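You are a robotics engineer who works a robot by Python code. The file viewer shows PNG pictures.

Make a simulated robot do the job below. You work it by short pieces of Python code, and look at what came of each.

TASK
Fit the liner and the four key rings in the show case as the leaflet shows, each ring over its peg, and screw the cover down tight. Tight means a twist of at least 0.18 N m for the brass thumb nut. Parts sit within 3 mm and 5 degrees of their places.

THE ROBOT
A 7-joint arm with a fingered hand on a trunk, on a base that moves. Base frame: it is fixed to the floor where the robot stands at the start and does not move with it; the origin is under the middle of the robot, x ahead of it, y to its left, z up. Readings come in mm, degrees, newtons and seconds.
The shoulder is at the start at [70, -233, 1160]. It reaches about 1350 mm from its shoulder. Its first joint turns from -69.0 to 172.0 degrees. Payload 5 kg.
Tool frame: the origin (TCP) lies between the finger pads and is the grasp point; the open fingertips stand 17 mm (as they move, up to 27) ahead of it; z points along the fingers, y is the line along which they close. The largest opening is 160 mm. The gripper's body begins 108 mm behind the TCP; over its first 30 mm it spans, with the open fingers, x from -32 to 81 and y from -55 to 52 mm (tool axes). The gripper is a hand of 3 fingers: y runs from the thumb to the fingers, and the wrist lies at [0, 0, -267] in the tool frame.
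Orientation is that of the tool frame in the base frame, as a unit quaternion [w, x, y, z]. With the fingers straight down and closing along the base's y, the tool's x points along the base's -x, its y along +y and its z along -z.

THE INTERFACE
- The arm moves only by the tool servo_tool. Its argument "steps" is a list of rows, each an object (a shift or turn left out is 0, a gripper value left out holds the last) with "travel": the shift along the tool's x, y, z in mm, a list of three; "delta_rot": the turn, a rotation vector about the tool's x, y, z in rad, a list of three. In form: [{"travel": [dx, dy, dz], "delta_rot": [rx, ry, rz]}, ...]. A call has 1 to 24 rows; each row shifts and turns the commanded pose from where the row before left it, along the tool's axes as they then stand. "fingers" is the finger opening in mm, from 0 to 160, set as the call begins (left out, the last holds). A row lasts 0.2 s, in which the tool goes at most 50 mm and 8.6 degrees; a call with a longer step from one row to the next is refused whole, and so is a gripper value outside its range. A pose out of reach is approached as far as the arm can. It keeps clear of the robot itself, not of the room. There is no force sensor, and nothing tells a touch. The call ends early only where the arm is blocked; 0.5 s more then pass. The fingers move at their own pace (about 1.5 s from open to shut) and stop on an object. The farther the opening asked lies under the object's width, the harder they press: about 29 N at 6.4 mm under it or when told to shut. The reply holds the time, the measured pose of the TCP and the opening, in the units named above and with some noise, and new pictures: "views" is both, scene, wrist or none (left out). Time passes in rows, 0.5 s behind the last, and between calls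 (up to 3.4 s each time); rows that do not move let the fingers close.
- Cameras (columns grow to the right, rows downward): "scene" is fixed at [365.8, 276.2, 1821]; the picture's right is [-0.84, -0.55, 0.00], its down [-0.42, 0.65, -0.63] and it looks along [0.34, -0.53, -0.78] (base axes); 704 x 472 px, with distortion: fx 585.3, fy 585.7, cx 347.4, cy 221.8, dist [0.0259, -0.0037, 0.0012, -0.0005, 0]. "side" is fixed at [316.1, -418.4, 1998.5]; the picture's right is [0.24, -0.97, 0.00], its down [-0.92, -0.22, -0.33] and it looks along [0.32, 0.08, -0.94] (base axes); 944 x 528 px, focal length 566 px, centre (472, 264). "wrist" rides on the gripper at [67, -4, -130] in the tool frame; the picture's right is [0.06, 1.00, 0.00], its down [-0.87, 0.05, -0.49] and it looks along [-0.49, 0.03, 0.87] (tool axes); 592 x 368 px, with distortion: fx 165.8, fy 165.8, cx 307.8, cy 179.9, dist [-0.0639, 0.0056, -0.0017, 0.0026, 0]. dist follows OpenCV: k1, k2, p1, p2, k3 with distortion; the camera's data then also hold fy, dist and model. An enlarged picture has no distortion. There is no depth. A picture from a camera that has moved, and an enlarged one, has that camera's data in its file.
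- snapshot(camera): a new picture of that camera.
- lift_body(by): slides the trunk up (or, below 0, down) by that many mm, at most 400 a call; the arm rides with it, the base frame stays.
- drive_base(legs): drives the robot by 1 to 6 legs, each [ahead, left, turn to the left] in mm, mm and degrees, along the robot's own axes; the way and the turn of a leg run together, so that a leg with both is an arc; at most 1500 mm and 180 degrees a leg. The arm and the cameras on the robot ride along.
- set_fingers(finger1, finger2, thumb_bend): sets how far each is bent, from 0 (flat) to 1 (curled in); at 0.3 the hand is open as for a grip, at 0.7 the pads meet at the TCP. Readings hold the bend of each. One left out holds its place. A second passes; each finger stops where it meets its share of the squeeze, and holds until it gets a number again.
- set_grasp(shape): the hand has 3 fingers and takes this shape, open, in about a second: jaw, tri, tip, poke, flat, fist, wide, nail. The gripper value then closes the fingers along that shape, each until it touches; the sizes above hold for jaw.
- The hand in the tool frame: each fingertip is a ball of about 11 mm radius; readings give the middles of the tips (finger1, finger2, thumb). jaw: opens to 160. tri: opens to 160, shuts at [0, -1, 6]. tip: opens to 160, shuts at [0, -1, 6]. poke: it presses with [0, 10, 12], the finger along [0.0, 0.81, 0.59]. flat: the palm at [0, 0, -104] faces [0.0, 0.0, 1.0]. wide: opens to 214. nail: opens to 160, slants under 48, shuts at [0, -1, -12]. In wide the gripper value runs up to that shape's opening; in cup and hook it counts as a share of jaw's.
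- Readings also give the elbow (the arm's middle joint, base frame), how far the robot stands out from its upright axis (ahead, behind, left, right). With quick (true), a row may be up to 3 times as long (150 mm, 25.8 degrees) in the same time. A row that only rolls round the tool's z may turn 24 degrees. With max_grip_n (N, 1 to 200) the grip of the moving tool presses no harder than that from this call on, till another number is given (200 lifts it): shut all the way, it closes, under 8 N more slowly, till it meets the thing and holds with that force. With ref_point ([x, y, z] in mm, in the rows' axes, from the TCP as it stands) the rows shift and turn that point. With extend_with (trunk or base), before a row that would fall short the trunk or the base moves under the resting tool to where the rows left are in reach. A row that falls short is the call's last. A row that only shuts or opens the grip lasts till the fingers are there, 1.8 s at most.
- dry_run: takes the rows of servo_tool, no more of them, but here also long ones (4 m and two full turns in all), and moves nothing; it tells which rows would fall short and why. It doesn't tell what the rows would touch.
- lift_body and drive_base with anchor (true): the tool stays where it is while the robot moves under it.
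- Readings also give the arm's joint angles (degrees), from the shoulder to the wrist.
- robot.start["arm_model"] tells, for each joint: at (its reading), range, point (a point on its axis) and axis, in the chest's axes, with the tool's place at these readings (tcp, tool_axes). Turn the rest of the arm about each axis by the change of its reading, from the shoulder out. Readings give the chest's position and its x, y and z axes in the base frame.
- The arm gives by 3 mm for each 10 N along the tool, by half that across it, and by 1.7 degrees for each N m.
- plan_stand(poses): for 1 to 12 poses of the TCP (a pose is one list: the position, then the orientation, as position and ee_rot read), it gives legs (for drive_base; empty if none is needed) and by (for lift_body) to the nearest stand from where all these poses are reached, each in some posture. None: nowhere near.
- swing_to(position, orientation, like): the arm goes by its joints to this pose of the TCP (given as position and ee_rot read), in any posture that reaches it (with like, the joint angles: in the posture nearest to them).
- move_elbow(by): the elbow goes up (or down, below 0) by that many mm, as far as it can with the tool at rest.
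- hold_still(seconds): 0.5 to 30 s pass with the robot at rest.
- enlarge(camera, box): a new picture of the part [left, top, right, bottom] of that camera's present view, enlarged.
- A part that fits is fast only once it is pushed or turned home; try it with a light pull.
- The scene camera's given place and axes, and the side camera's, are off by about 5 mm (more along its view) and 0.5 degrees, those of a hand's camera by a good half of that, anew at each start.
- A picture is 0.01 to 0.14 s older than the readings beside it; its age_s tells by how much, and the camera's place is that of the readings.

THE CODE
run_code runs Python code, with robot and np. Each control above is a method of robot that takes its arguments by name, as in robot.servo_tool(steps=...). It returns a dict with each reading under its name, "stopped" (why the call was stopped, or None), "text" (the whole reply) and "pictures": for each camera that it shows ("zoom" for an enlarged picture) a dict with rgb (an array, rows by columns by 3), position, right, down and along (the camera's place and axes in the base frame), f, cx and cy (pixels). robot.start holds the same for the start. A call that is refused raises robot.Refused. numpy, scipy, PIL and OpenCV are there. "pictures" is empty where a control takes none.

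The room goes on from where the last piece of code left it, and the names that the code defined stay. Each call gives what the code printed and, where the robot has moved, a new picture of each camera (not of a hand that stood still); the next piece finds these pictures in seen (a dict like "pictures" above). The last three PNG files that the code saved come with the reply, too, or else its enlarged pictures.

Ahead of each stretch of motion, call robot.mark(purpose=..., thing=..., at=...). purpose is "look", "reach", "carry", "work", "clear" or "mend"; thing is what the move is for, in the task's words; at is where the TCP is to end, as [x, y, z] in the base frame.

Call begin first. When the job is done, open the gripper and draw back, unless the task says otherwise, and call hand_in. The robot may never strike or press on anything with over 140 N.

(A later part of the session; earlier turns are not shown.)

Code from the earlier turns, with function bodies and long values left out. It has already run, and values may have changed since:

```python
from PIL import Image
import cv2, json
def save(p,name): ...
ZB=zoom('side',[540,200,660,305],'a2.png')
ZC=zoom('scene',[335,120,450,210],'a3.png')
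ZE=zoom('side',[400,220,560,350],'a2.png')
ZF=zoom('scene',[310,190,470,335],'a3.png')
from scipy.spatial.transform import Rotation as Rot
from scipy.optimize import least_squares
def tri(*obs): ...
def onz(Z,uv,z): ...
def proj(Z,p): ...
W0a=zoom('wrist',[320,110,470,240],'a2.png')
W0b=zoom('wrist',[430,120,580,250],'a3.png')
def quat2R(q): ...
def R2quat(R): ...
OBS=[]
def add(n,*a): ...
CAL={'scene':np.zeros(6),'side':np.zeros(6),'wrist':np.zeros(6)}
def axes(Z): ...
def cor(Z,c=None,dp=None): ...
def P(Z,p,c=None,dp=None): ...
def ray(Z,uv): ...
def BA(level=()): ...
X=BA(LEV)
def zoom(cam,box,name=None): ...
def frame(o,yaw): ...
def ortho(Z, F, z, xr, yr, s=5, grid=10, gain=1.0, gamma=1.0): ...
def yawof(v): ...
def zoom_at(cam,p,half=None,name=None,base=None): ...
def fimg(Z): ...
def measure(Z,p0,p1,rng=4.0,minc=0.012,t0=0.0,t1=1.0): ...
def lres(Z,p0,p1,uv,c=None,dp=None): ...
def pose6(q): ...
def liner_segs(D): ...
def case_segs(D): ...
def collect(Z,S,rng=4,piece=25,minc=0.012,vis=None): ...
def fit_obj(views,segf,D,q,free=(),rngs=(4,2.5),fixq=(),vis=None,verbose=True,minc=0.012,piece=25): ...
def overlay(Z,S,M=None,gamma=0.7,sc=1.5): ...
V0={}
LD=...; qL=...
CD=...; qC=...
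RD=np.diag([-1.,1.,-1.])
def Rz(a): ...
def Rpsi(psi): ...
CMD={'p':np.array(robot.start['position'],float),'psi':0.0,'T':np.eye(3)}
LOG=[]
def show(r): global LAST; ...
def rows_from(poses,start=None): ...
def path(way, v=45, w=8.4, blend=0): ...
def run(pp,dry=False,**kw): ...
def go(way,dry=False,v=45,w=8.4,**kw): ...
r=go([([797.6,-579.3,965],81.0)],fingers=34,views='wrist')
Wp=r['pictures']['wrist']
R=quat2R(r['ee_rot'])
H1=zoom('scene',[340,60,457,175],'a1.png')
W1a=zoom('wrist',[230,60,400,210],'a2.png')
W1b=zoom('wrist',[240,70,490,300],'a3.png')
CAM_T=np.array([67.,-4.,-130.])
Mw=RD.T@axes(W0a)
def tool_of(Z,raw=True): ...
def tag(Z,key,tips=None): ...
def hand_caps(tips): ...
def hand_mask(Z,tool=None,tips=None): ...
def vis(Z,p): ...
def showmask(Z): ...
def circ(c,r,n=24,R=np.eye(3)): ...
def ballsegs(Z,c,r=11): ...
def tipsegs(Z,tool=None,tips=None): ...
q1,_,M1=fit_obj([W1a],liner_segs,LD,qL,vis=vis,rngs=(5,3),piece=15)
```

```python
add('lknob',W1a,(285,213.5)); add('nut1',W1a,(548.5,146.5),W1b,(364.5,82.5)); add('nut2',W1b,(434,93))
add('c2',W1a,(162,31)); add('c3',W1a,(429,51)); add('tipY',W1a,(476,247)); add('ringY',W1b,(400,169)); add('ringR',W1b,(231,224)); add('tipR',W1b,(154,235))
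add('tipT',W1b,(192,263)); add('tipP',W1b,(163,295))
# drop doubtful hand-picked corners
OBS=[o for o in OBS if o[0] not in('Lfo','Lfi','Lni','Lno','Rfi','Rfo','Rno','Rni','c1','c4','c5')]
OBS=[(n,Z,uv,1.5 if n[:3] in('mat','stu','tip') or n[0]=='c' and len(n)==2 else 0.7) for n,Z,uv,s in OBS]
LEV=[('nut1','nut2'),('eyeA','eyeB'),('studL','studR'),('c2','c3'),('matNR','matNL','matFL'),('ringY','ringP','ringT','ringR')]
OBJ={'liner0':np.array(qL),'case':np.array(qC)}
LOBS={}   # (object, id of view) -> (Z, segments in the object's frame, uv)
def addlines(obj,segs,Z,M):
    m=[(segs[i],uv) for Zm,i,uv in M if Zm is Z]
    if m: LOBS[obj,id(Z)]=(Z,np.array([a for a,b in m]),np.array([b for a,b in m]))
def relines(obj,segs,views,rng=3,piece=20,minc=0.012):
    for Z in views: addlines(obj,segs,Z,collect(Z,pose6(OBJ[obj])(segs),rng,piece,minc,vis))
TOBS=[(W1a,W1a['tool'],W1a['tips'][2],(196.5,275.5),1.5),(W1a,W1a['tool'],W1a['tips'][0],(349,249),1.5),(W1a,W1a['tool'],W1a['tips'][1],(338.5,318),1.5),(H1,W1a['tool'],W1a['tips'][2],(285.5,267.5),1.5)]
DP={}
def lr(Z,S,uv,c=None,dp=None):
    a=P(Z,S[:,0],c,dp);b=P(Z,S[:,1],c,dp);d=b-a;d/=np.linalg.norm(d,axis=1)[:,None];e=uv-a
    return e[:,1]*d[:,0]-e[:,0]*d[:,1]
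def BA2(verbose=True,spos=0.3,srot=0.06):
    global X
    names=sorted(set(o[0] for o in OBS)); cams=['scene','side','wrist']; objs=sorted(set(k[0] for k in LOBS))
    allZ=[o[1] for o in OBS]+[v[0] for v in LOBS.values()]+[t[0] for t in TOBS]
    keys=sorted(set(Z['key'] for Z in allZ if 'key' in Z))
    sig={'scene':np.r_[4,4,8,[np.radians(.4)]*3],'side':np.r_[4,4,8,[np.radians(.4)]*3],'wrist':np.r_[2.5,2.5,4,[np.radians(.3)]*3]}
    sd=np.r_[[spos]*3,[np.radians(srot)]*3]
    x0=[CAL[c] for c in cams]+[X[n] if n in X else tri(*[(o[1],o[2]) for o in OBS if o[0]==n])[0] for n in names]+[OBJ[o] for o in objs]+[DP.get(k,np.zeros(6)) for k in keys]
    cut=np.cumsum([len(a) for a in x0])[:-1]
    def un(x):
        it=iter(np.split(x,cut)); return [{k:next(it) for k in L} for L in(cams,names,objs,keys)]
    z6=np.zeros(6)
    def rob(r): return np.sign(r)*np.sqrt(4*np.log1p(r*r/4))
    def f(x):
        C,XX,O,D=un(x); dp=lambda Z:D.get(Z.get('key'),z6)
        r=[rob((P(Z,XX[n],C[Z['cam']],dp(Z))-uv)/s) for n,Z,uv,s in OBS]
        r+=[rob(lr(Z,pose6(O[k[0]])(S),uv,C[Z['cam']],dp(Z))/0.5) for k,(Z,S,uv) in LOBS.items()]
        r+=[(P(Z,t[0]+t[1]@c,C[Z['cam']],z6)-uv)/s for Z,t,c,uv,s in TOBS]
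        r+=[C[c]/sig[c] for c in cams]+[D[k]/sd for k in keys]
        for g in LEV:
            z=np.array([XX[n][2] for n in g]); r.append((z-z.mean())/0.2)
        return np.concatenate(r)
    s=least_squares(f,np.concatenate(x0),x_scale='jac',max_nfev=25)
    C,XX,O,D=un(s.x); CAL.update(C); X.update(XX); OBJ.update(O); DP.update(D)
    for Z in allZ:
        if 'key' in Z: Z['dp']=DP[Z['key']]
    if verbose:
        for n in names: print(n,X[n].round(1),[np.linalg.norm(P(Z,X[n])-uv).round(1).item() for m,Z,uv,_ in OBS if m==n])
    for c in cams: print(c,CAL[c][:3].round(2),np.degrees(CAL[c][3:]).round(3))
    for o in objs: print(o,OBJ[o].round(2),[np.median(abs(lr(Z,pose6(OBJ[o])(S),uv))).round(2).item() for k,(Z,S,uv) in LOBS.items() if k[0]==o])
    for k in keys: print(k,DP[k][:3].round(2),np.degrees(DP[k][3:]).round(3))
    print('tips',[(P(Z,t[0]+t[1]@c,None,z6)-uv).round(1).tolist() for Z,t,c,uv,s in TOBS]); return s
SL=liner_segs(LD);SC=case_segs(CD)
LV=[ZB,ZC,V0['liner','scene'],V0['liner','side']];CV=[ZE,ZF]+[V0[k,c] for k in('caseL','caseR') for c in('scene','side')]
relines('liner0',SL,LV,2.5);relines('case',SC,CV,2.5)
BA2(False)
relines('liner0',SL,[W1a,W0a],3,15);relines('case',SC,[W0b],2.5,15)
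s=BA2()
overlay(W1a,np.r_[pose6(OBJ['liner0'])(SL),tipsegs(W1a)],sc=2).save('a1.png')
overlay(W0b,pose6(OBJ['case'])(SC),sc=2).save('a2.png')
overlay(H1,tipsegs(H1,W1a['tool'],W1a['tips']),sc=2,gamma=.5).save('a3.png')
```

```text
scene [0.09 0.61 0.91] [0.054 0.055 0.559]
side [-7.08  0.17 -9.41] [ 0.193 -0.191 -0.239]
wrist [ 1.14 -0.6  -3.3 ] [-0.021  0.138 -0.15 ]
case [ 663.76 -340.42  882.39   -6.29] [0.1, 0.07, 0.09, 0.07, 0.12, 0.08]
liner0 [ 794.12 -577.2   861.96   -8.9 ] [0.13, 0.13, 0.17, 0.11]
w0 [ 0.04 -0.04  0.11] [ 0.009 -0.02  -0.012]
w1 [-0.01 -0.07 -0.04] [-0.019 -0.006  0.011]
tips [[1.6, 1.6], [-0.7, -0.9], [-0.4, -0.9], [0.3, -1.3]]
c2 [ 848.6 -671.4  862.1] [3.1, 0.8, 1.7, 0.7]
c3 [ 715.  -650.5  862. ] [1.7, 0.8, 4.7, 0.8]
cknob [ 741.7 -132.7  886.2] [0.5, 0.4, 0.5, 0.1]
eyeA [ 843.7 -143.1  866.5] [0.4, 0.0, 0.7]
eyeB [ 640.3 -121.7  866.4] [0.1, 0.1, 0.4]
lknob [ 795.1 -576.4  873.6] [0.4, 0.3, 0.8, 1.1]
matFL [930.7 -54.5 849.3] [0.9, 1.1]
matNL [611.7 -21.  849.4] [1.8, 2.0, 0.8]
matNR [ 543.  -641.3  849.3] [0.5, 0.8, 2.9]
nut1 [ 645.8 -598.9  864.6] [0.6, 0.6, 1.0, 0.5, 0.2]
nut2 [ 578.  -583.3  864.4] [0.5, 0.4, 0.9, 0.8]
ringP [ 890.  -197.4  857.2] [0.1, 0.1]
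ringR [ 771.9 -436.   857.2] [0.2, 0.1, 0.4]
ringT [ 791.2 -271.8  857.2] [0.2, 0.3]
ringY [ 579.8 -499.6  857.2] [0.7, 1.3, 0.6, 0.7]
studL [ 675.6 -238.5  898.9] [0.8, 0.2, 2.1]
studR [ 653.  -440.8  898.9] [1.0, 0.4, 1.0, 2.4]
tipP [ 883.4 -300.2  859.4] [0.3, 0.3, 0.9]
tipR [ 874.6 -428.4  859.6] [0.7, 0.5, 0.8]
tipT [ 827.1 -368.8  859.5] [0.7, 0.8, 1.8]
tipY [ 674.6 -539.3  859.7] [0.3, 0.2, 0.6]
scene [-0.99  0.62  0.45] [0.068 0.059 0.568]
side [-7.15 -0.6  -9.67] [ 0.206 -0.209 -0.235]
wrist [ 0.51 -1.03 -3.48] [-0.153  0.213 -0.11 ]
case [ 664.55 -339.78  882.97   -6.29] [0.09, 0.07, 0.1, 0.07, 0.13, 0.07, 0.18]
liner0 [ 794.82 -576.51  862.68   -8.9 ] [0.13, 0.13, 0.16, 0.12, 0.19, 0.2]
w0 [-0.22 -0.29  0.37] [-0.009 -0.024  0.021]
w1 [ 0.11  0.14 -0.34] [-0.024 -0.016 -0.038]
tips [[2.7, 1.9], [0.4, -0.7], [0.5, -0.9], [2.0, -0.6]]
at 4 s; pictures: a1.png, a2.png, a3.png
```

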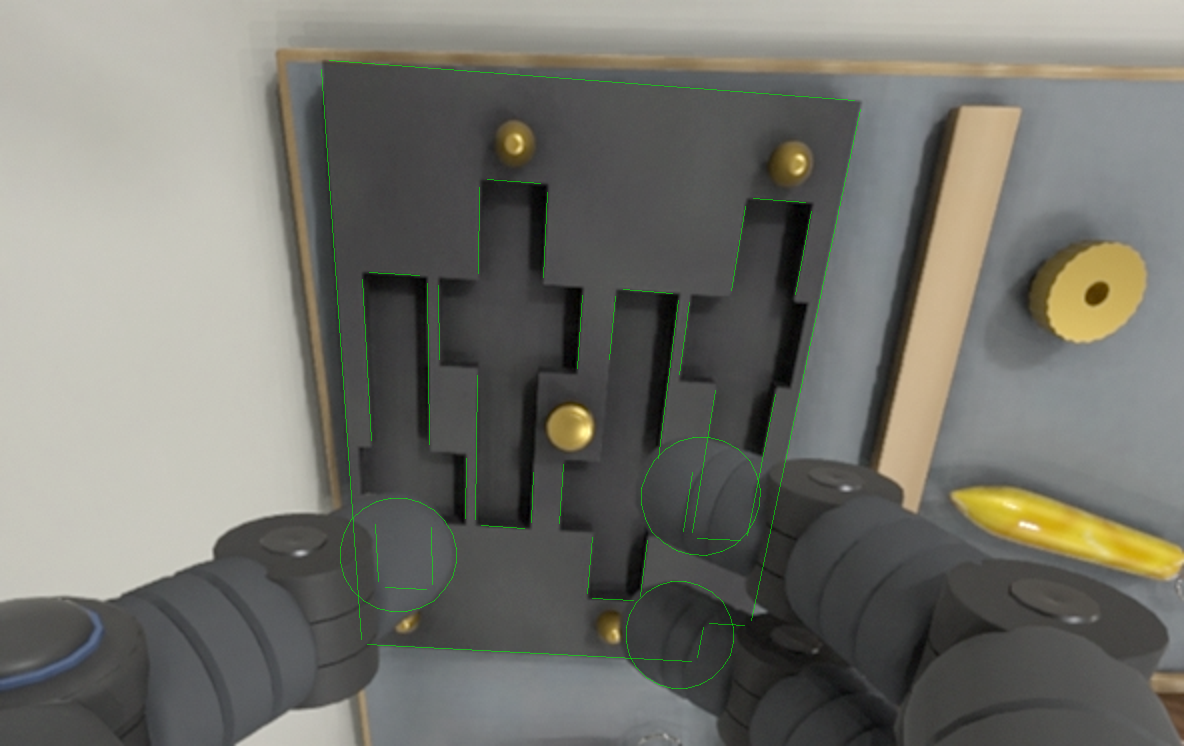

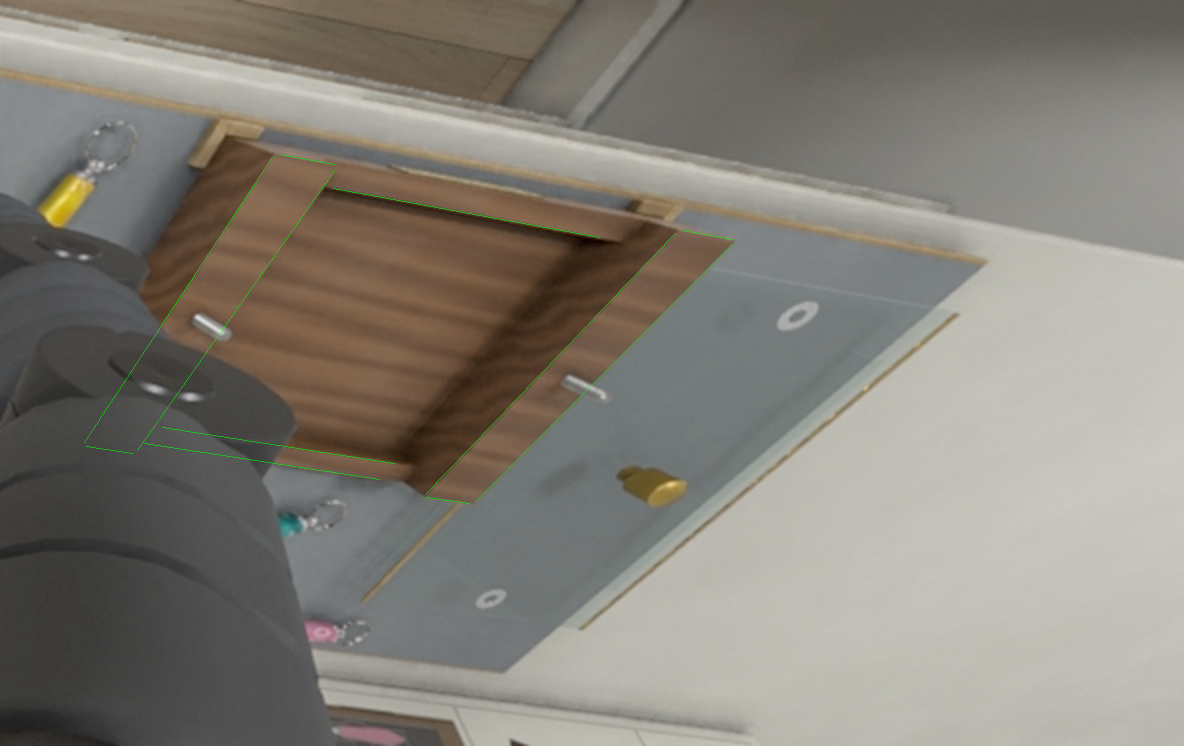

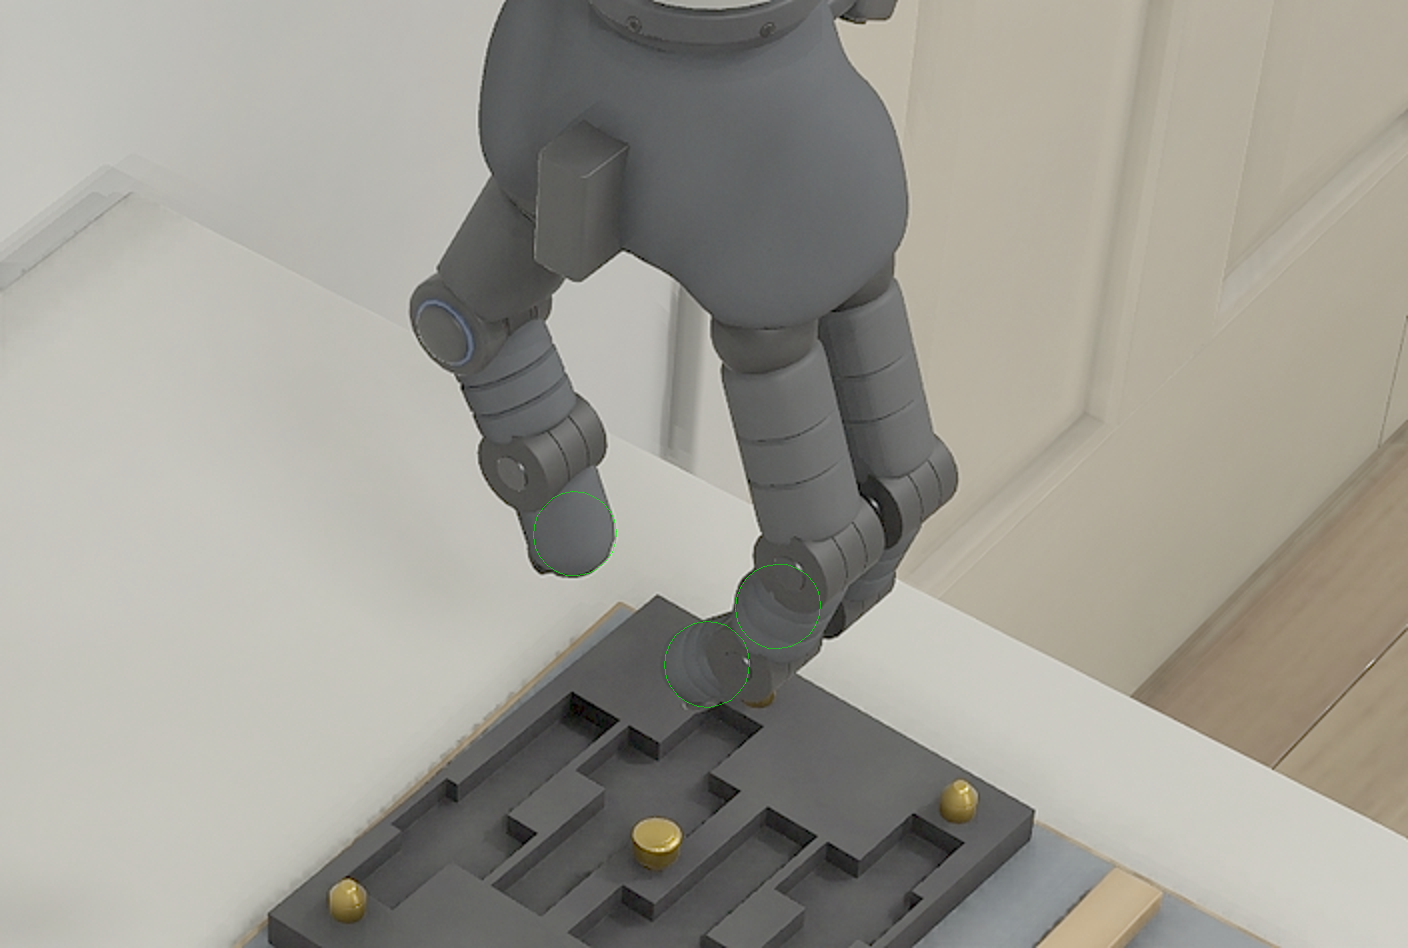

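```python
OFF=W1a['tool'][0]-CMD['p']; NV=[1]
def mv(way,dry=False,v=45,w=8.4,**kw):
    global OFF,TOOL
    way=[(np.array(a[0],float)-OFF,)+tuple(a[1:]) for a in way]
    if dry: return go(way,True,v,w)
    r=go(way,False,v,w,views='wrist',**kw); upd(r); return r
def upd(r):
    global OFF,TOOL
    TOOL=tool_of(r['pictures']['wrist']); OFF=TOOL[0]-CMD['p']; NV[0]+=1
    print('  true',TOOL[0].round(2),'psi %.2f'%yawof(-TOOL[1][:,0]),'tilt',np.degrees(TOOL[1][:2,2]).round(2),'OFF',OFF.round(2))
def wz(box,name=None):
    Z=zoom('wrist',box,name); return tag(Z,'w%d'%NV[0])
def fz(cam,p,k=6,name=None):
    Z=zoom_at(cam,p,k,name,base=robot.start['pictures'][cam]); Z['tool']=TOOL; Z['tips']=np.array(LAST['fingertips']); return Z
H1['tool']=W1a['tool'];H1['tips']=W1a['tips']
fit_obj([H1],liner_segs,LD,OBJ['liner0'],fixq=(2,),vis=vis)
k=OBJ['liner0'][:3]; psi=81.1
tgt=k+Rpsi(psi)@np.array([0,-3.5,0]); tgt[2]=k[2]+38
mv([(tgt,psi,25)],fingers=26)
W2a=wz([200,40,420,260]); W2b=wz([260,140,360,220]); H2=fz('scene',[795,-576,885],5)
overlay(W2a,np.r_[pose6(OBJ['liner0'])(SL),tipsegs(W2a)],sc=2).save('a1.png')
overlay(W2b,np.r_[circ(X['lknob'],6.75),tipsegs(W2b)],sc=2,gamma=.5).save('a2.png')
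overlay(H2,tipsegs(H2),sc=2,gamma=.5).save('a3.png')
```

```text
n 36 med|r| 0.11 inl 0.94 q [ 794.72 -576.31  862.68   -8.88] {}
t 5.2 pos [793.9, -577.0, 899.7] cmd [ 796.5 -579.   899.1] psi 81.08/81.10 tilt [-0.17 -0.15] w 25.4 stop None
  tips [[14.8, 22.5, 6.1], [-15.0, 23.3, 5.4], [-0.8, -25.0, 5.0]] bend [0.64, 0.64, 0.64] q [-43.9, 136.8, 20.0, 89.6, -55.7, 31.5, -44.9]
  true [ 797.43 -575.75  900.27] psi 81.05 tilt [-0.06 -0.02] OFF [0.96 3.27 1.19]
at 5 s; pictures: scene, wrist, side, a1.png, a2.png, a3.png
```

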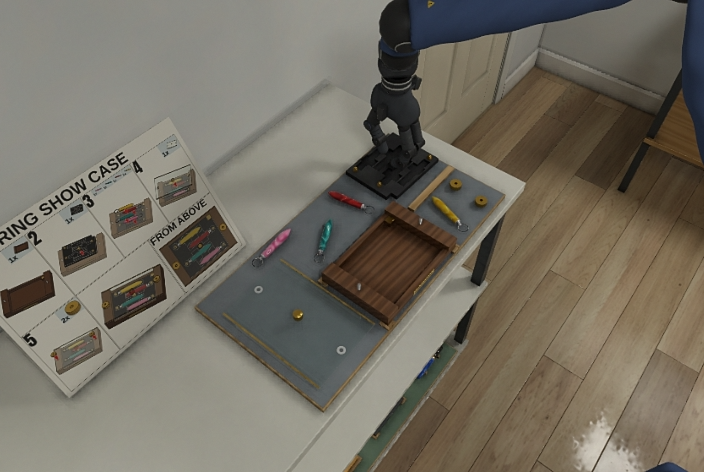

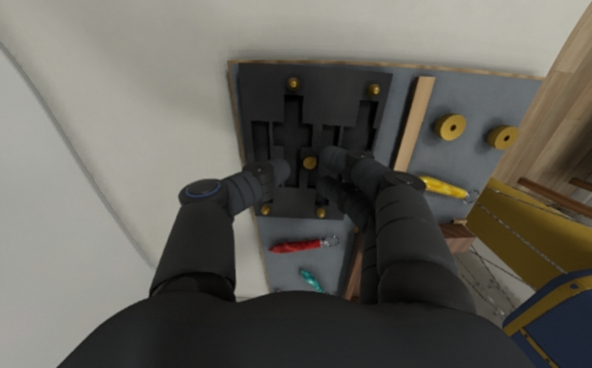

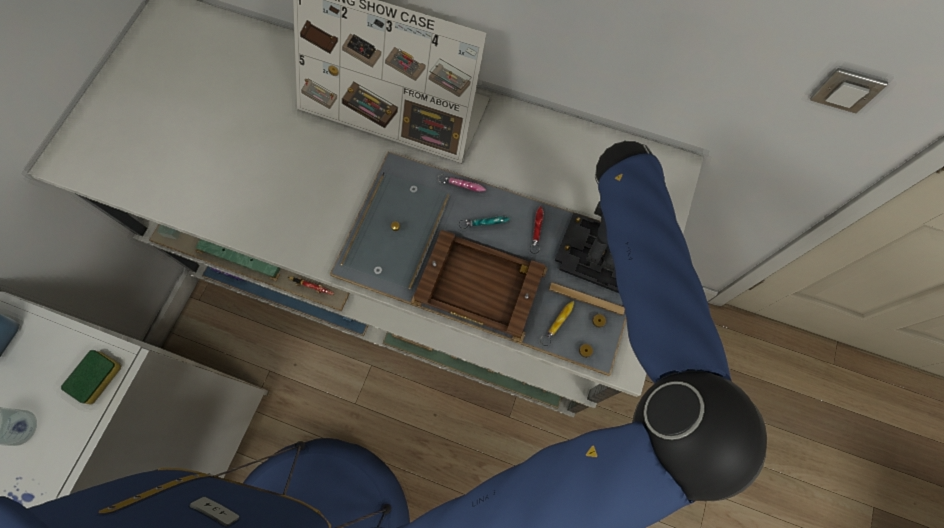

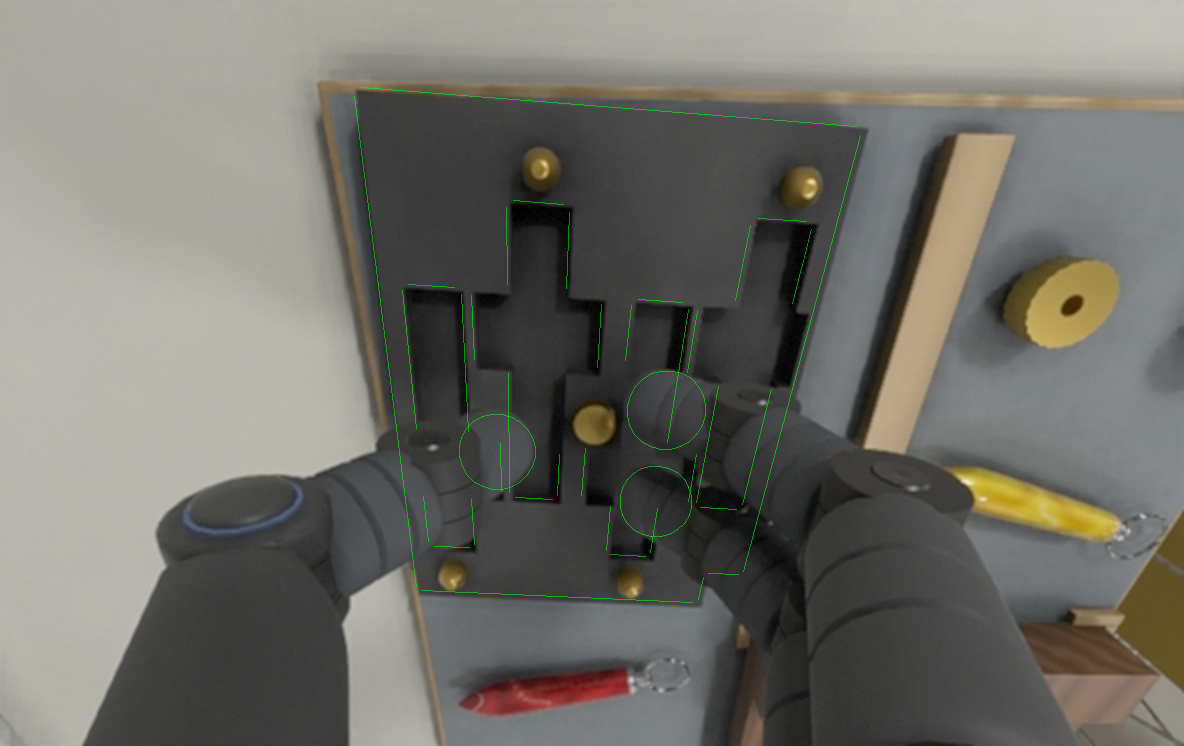

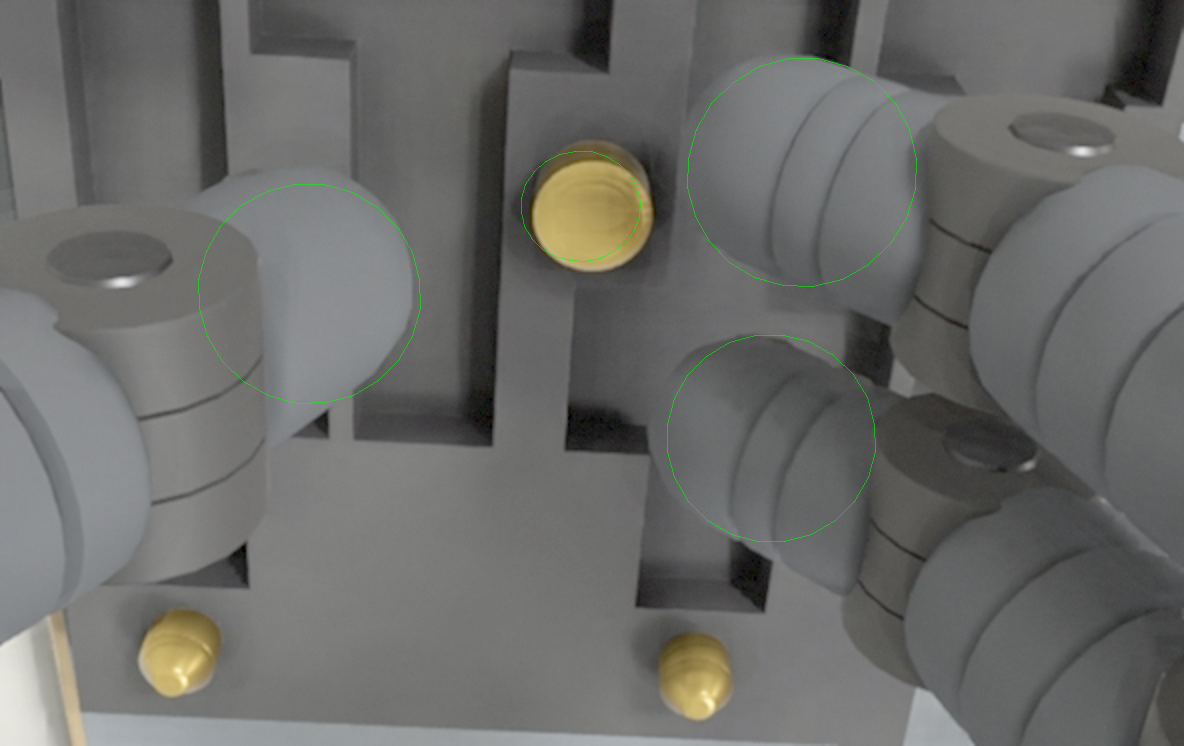

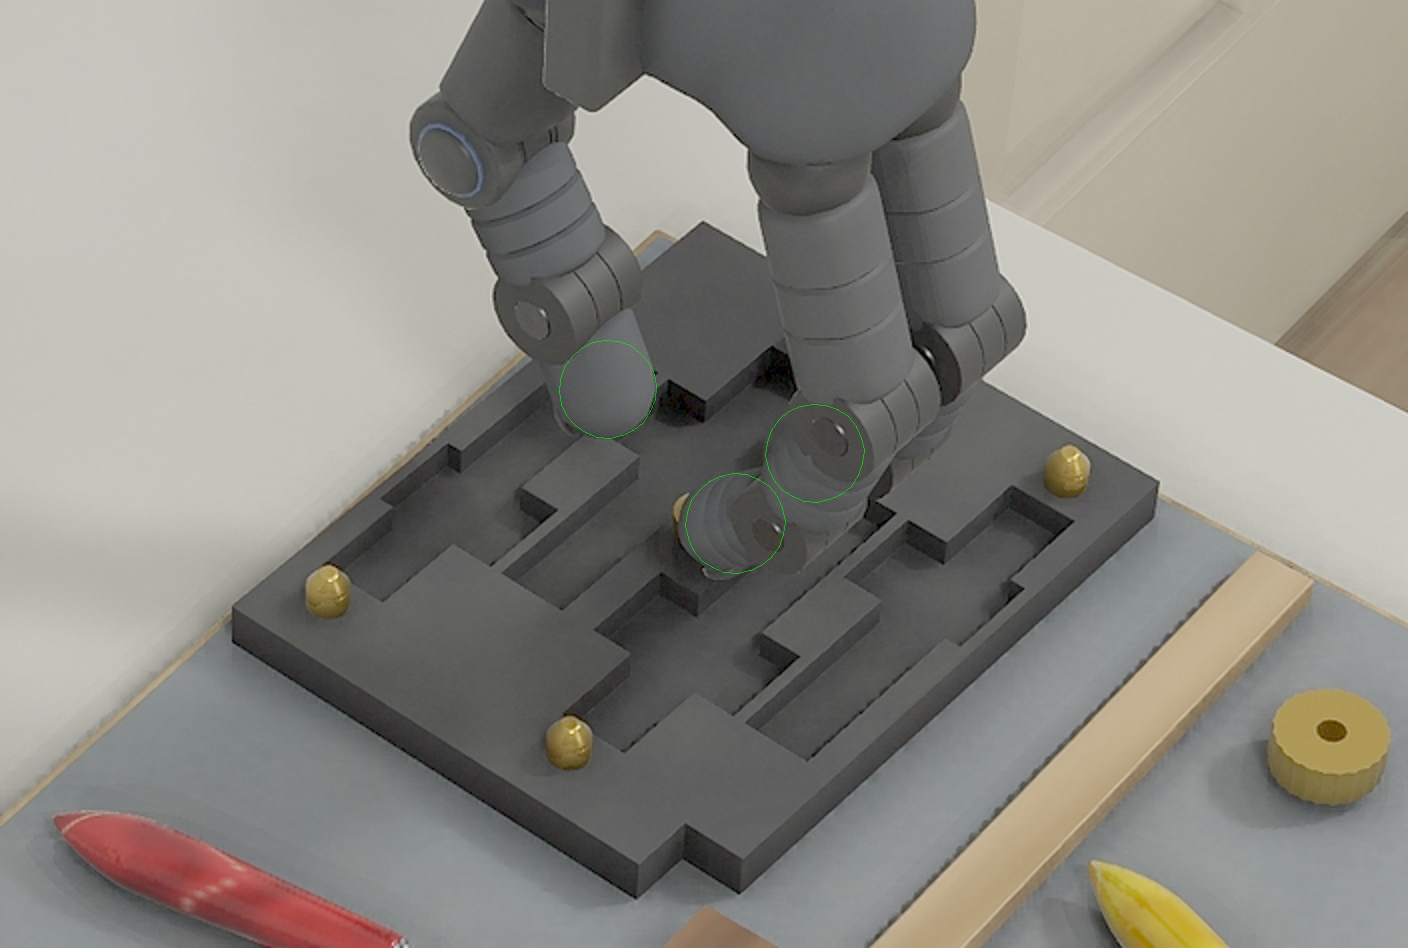

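```python
def nomtips(w): return np.array([[15,w/2+10.0,6.0],[-15,w/2+10.0,6.0],[0,-w/2-12.0,5.0]])
def true_tool(Z,dp=None):
    p,R=Z['tool']; dp=Z.get('dp',np.zeros(6)) if dp is None else dp
    D=Rot.from_rotvec(dp[3:]).as_matrix(); c=p+R@CAM_T+dp[:3]; R=D@R
    return c-R@CAM_T,R
for Z in(W2a,W2b): Z['tips']=nomtips(25.8)
TOBS=[(W2b,W2b,W2b['tips'][2],(149.5,140.5),1.5),(W2b,W2b,W2b['tips'][0],(400,84),1.5),(W2b,W2b,W2b['tips'][1],(377.5,220.5),1.5),
      (H1,W1a,nomtips(34)[2],(285.5,267.5),1.0),(H2,W2b,W2b['tips'][2],(302,193.5),1.0)]
TOBS+=[(W1a,W1a,nomtips(34)[i],uv,1.5) for i,uv in((2,(196.5,275.5)),(0,(349,249)),(1,(338.5,318)))]
add('lknob',W2b,(296.5,107.5)); add('nut1',W2a,(536.5,152.5)); add('ringR',W2a,(333,337.5)); add('tipR',W2a,(230,352))
def BA2(verbose=True,spos=0.6,srot=0.08):
    global X
    names=sorted(set(o[0] for o in OBS)); cams=['scene','side','wrist']; objs=sorted(set(k[0] for k in LOBS))
    allZ=[o[1] for o in OBS]+[v[0] for v in LOBS.values()]+[t[0] for t in TOBS]
    keys=sorted(set(Z['key'] for Z in allZ if 'key' in Z))
    sig={'scene':np.r_[4,4,8,[np.radians(.4)]*3],'side':np.r_[4,4,8,[np.radians(.4)]*3],'wrist':np.r_[2.5,2.5,4,[np.radians(.3)]*3]}
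    sd=np.r_[[spos]*3,[np.radians(srot)]*3]
    x0=[CAL[c] for c in cams]+[X[n] if n in X else tri(*[(o[1],o[2]) for o in OBS if o[0]==n])[0] for n in names]+[OBJ[o] for o in objs]+[DP.get(k,np.zeros(6)) for k in keys]
    cut=np.cumsum([len(a) for a in x0])[:-1]
    def un(x):
        it=iter(np.split(x,cut)); return [{k:next(it) for k in L} for L in(cams,names,objs,keys)]
    z6=np.zeros(6)
    def rob(r): return np.sign(r)*np.sqrt(4*np.log1p(r*r/4))
    byZ={}
    for n,Z,uv,s in OBS: byZ.setdefault(id(Z),(Z,[]))[1].append((n,uv,s))
    def tres(C,D):
        out=[]
        for Z,Zt,c,uv,s in TOBS:
            t=true_tool(Zt,D[Zt['key']]); out.append((P(Z,t[0]+t[1]@c,C[Z['cam']],D.get(Z.get('key'),z6))-uv)/s)
        return out
    def f(x):
        C,XX,O,D=un(x); dp=lambda Z:D.get(Z.get('key'),z6)
        r=[rob(((P(Z,np.array([XX[n] for n,_,_ in L]),C[Z['cam']],dp(Z))-np.array([uv for _,uv,_ in L]))/np.array([[s] for _,_,s in L])).ravel()) for Z,L in byZ.values()]
        r+=[rob(lr(Z,pose6(O[k[0]])(S),uv,C[Z['cam']],dp(Z))/0.5) for k,(Z,S,uv) in LOBS.items()]
        r+=tres(C,D)
        r+=[C[c]/sig[c] for c in cams]+[D[k]/sd for k in keys]
        for g in LEV:
            z=np.array([XX[n][2] for n in g]); r.append((z-z.mean())/0.2)
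        return np.concatenate(r)
    s=least_squares(f,np.concatenate(x0),x_scale='jac',max_nfev=15)
    C,XX,O,D=un(s.x); CAL.update(C); X.update(XX); OBJ.update(O); DP.update(D)
    for Z in allZ:
        if 'key' in Z: Z['dp']=DP[Z['key']]
    if verbose:
        for n in names: print(n,X[n].round(1),[np.linalg.norm(P(Z,X[n])-uv).round(1).item() for m,Z,uv,_ in OBS if m==n])
    for c in cams: print(c,CAL[c][:3].round(2),np.degrees(CAL[c][3:]).round(3))
    for o in objs: print(o,OBJ[o].round(2),[np.median(abs(lr(Z,pose6(OBJ[o])(S),uv))).round(2).item() for k,(Z,S,uv) in LOBS.items() if k[0]==o])
    for k in keys: print(k,DP[k][:3].round(2),np.degrees(DP[k][3:]).round(3))
    print('tips',[a.round(1).tolist() for a in tres(C,D)]); return s
relines('liner0',SL,[W2a],3.5,15); relines('liner0',SL,[H1,H2],2.5)
BA2(False)
relines('liner0',SL,[W2a,W1a],2.5,15); relines('liner0',SL,[W2b],3,8,0.008)
s=BA2()
t=true_tool(W2a);print(t, t[1].T@(OBJ['liner0'][:3]-t[0]), t[1].T@(X['lknob']-t[0]))
overlay(W2b,np.r_[circ(X['lknob'],6.75),tipsegs(W2b,t),pose6(OBJ['liner0'])(SL)],sc=2,gamma=.5).save('a2.png')
overlay(H2,tipsegs(H2,t,W2b['tips']),sc=2,gamma=.5).save('a3.png')
```

```text
scene [ 1.68  1.42 -0.89] [ 0.051 -0.031  0.452]
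side [ -7.36   0.31 -10.32] [ 0.188 -0.25  -0.367]
wrist [ 1.18 -0.7  -2.82] [-0.053  0.294 -0.196]
case [ 662.95 -339.14  883.12   -6.15] [0.09, 0.07, 0.12, 0.07, 0.13, 0.07, 0.18]
liner0 [ 793.84 -575.59  862.71   -8.75] [0.13, 0.14, 0.14, 0.12, 0.2, 0.19, 0.15, 0.19, 0.11]
w0 [-0.9  -0.91  1.27] [-0.039 -0.063  0.054]
w1 [0.19 0.71 0.03] [ 0.002  0.011 -0.022]
w2 [ 0.83  0.04 -1.33] [-0.052 -0.011 -0.075]
tips [[0.9, 1.6], [-0.8, 1.0], [1.1, -2.0], [1.2, -0.5], [0.7, -0.3], [1.2, 1.0], [-0.7, -0.2], [-1.1, -0.9]]
c2 [ 847.8 -670.3  862.2] [3.1, 0.8, 1.7, 0.7]
c3 [ 714.1 -649.7  862.1] [1.7, 0.9, 4.6, 0.8]
cknob [ 739.5 -131.8  886.3] [0.5, 0.4, 0.5, 0.1]
eyeA [ 841.6 -141.9  866.7] [0.4, 0.1, 0.6]
eyeB [ 638.1 -121.1  866.6] [0.1, 0.1, 0.3]
lknob [ 794.  -575.7  873.4] [1.0, 0.7, 1.0, 0.5, 1.4]
matFL [928.3 -53.1 849.6] [1.0, 1.1]
matNL [609.2 -20.4 849.6] [1.7, 2.0, 1.0]
matNR [ 542.1 -640.9  849.6] [0.4, 0.8, 3.0]
nut1 [ 644.8 -598.3  864.8] [0.6, 0.6, 1.0, 0.3, 0.1, 0.8]
nut2 [ 577.  -582.9  864.7] [0.5, 0.4, 0.9, 0.9]
ringP [ 888.1 -196.1  857.2] [0.1, 0.1]
ringR [ 770.6 -435.1  857.2] [0.2, 0.1, 0.4, 0.7]
ringT [ 789.4 -270.8  857.2] [0.2, 0.2]
ringY [ 578.5 -499.1  857.2] [0.7, 1.1, 0.7, 0.7]
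studL [ 673.7 -237.8  899.1] [0.8, 0.2, 2.1]
studR [ 651.6 -440.2  899. ] [1.0, 0.4, 1.0, 2.3]
tipP [ 881.7 -299.   859.3] [0.4, 0.4, 1.2]
tipR [ 873.2 -427.3  859.4] [1.0, 0.1, 0.8, 0.7]
tipT [ 825.6 -367.8  859.5] [0.8, 0.9, 2.0]
tipY [ 673.5 -538.7  859.8] [0.3, 0.2, 0.5]
scene [ 1.75  1.4  -0.99] [ 0.048 -0.033  0.449]
side [ -7.39   0.32 -10.39] [ 0.186 -0.252 -0.37 ]
wrist [ 1.09 -0.66 -2.74] [-0.036  0.326 -0.189]
case [ 662.88 -339.1   883.18   -6.15] [0.1, 0.07, 0.12, 0.06, 0.13, 0.07, 0.17]
liner0 [ 793.8  -575.54  862.75   -8.75] [0.13, 0.14, 0.14, 0.12, 0.18, 0.19, 0.22, 0.19, 0.11, 0.08]
w0 [-0.92 -0.91  1.3 ] [-0.057 -0.077  0.057]
w1 [0.17 0.71 0.14] [ 0.008  0.003 -0.028]
w2 [ 0.87  0.04 -1.47] [-0.071  0.019 -0.071]
tips [[0.9, 1.6], [-0.8, 1.0], [1.1, -2.0], [1.2, -0.7], [0.8, -0.0], [1.2, 1.0], [-0.7, -0.2], [-1.1, -0.9]]
(array([ 798.335, -575.873,  898.708]), array([[-0.157, -0.988, -0.001],
       [-0.988,  0.157, -0.002],
       [ 0.002,  0.001, -1.   ]])) [ 0.319  4.491 35.959] [ 0.464  4.264 25.325]
at 5 s; pictures: a2.png, a3.png
```

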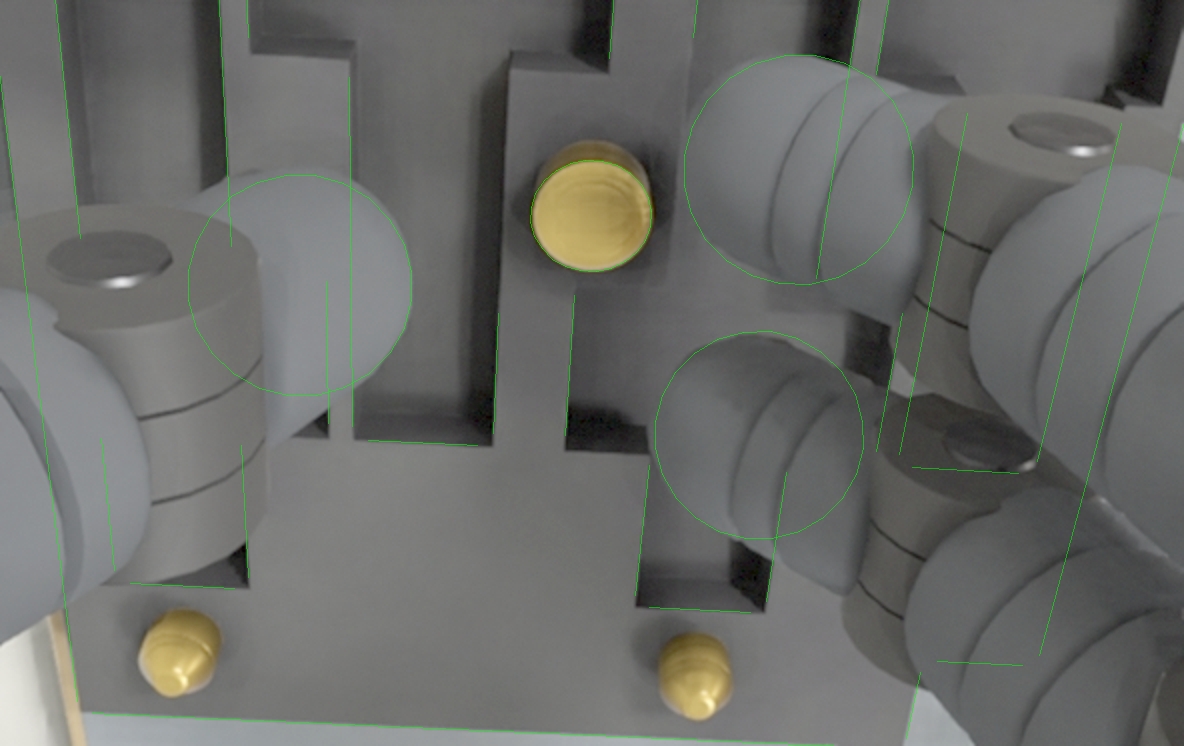

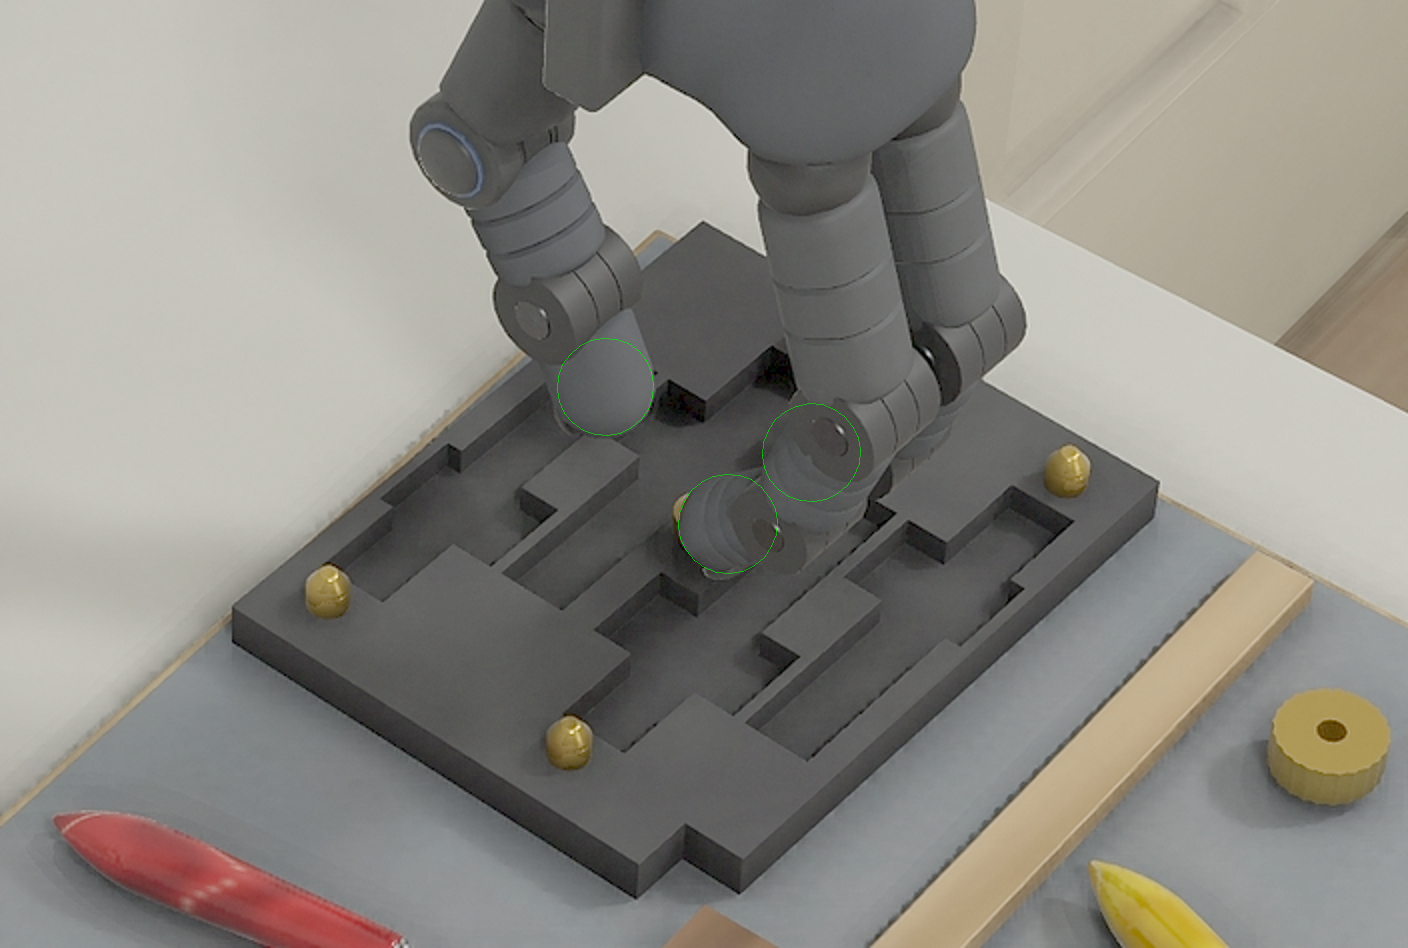

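```python
def settrue(Z):
    global OFF,TT
    TT=true_tool(Z); OFF=TT[0]-CMD['p']
    print('  TRUE',TT[0].round(2),'psi %.2f'%yawof(-TT[1][:,0]),'tilt',np.degrees(TT[1][:2,2]).round(2),'OFF',OFF.round(2))
def locate(Zs,items,rngs=(4,2.5),piece=12,minc=0.01,pts=()):
    dp=np.zeros(6); sd=np.r_[[1.0]*3,[np.radians(0.12)]*3]
    for rng in rngs:
        L=[]
        for Z in Zs:
            Z['dp']=dp
            for q,segs in items:
                S=pose6(q)(segs); M=collect(Z,S,rng*max(1,Z['f']/400),piece,minc,vis)
                if M: L.append((Z,np.array([S[i] for _,i,_ in M]),np.array([uv for _,_,uv in M])))
        def f(x): return np.concatenate([lr(Z,S,uv,None,x)/0.5 for Z,S,uv in L]+[(P(Z,p,None,x)-uv)/0.7 for Z,p,uv in pts]+[x/sd])
        s=least_squares(f,dp,loss='cauchy',f_scale=1.5,x_scale=sd); dp=s.x
    for Z in Zs: Z['dp']=dp
    r=s.fun[:-6]*0.5; print('  locate n',len(r),'med',np.median(abs(r)).round(2),'inl',(abs(r)<1).mean().round(2),'dp',dp[:3].round(2),np.degrees(dp[3:]).round(2))
    settrue(Zs[0]); return dp
settrue(W2a)
k=OBJ['liner0'][:3]
tgt=k+Rpsi(81.1)@np.array([0,-3.5,0]); tgt[2]=k[2]+17.3
mv([(tgt+[0,0,3],81.1,9),(tgt,81.1)])
W3a=wz([200,40,420,260]); W3b=wz([260,140,360,220])
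locate([W3a,W3b],[(OBJ['liner0'],SL)])
print(TT[1].T@(k-TT[0]))
H3=fz('scene',[795,-576,880],6)
overlay(H3,tipsegs(H3,TT,nomtips(26)),sc=2,gamma=.5).save('a3.png')
```

```text
TRUE [ 798.34 -575.87  898.71] psi 80.98 tilt [-0.08 -0.09] OFF [ 1.86  3.14 -0.37]
t 6.1 pos [794.6, -578.7, 882.5] cmd [ 795.4 -579.2  880.4] psi 80.92/81.10 tilt [ 0.07 -0.09] w 25.7 stop None
  tips [[14.8, 22.5, 6.1], [-15.0, 23.3, 5.4], [-0.8, -25.0, 5.0]] bend [0.64, 0.64, 0.63] q [-45.3, 136.0, 20.7, 89.7, -55.3, 30.0, -44.8]
  true [ 796.83 -577.36  882.74] psi 80.88 tilt [0.12 0.02] OFF [1.44 1.86 2.32]
  locate n 80 med 0.17 inl 0.98 dp [ 0.89  0.85 -0.35] [-0.11  0.06 -0.  ]
  TRUE [ 797.86 -576.82  882.18] psi 80.90 tilt [ 0.1  -0.07] OFF [2.46 2.4  1.76]
[-0.643  4.247 19.416]
at 7 s; pictures: scene, wrist, side, a3.png
```

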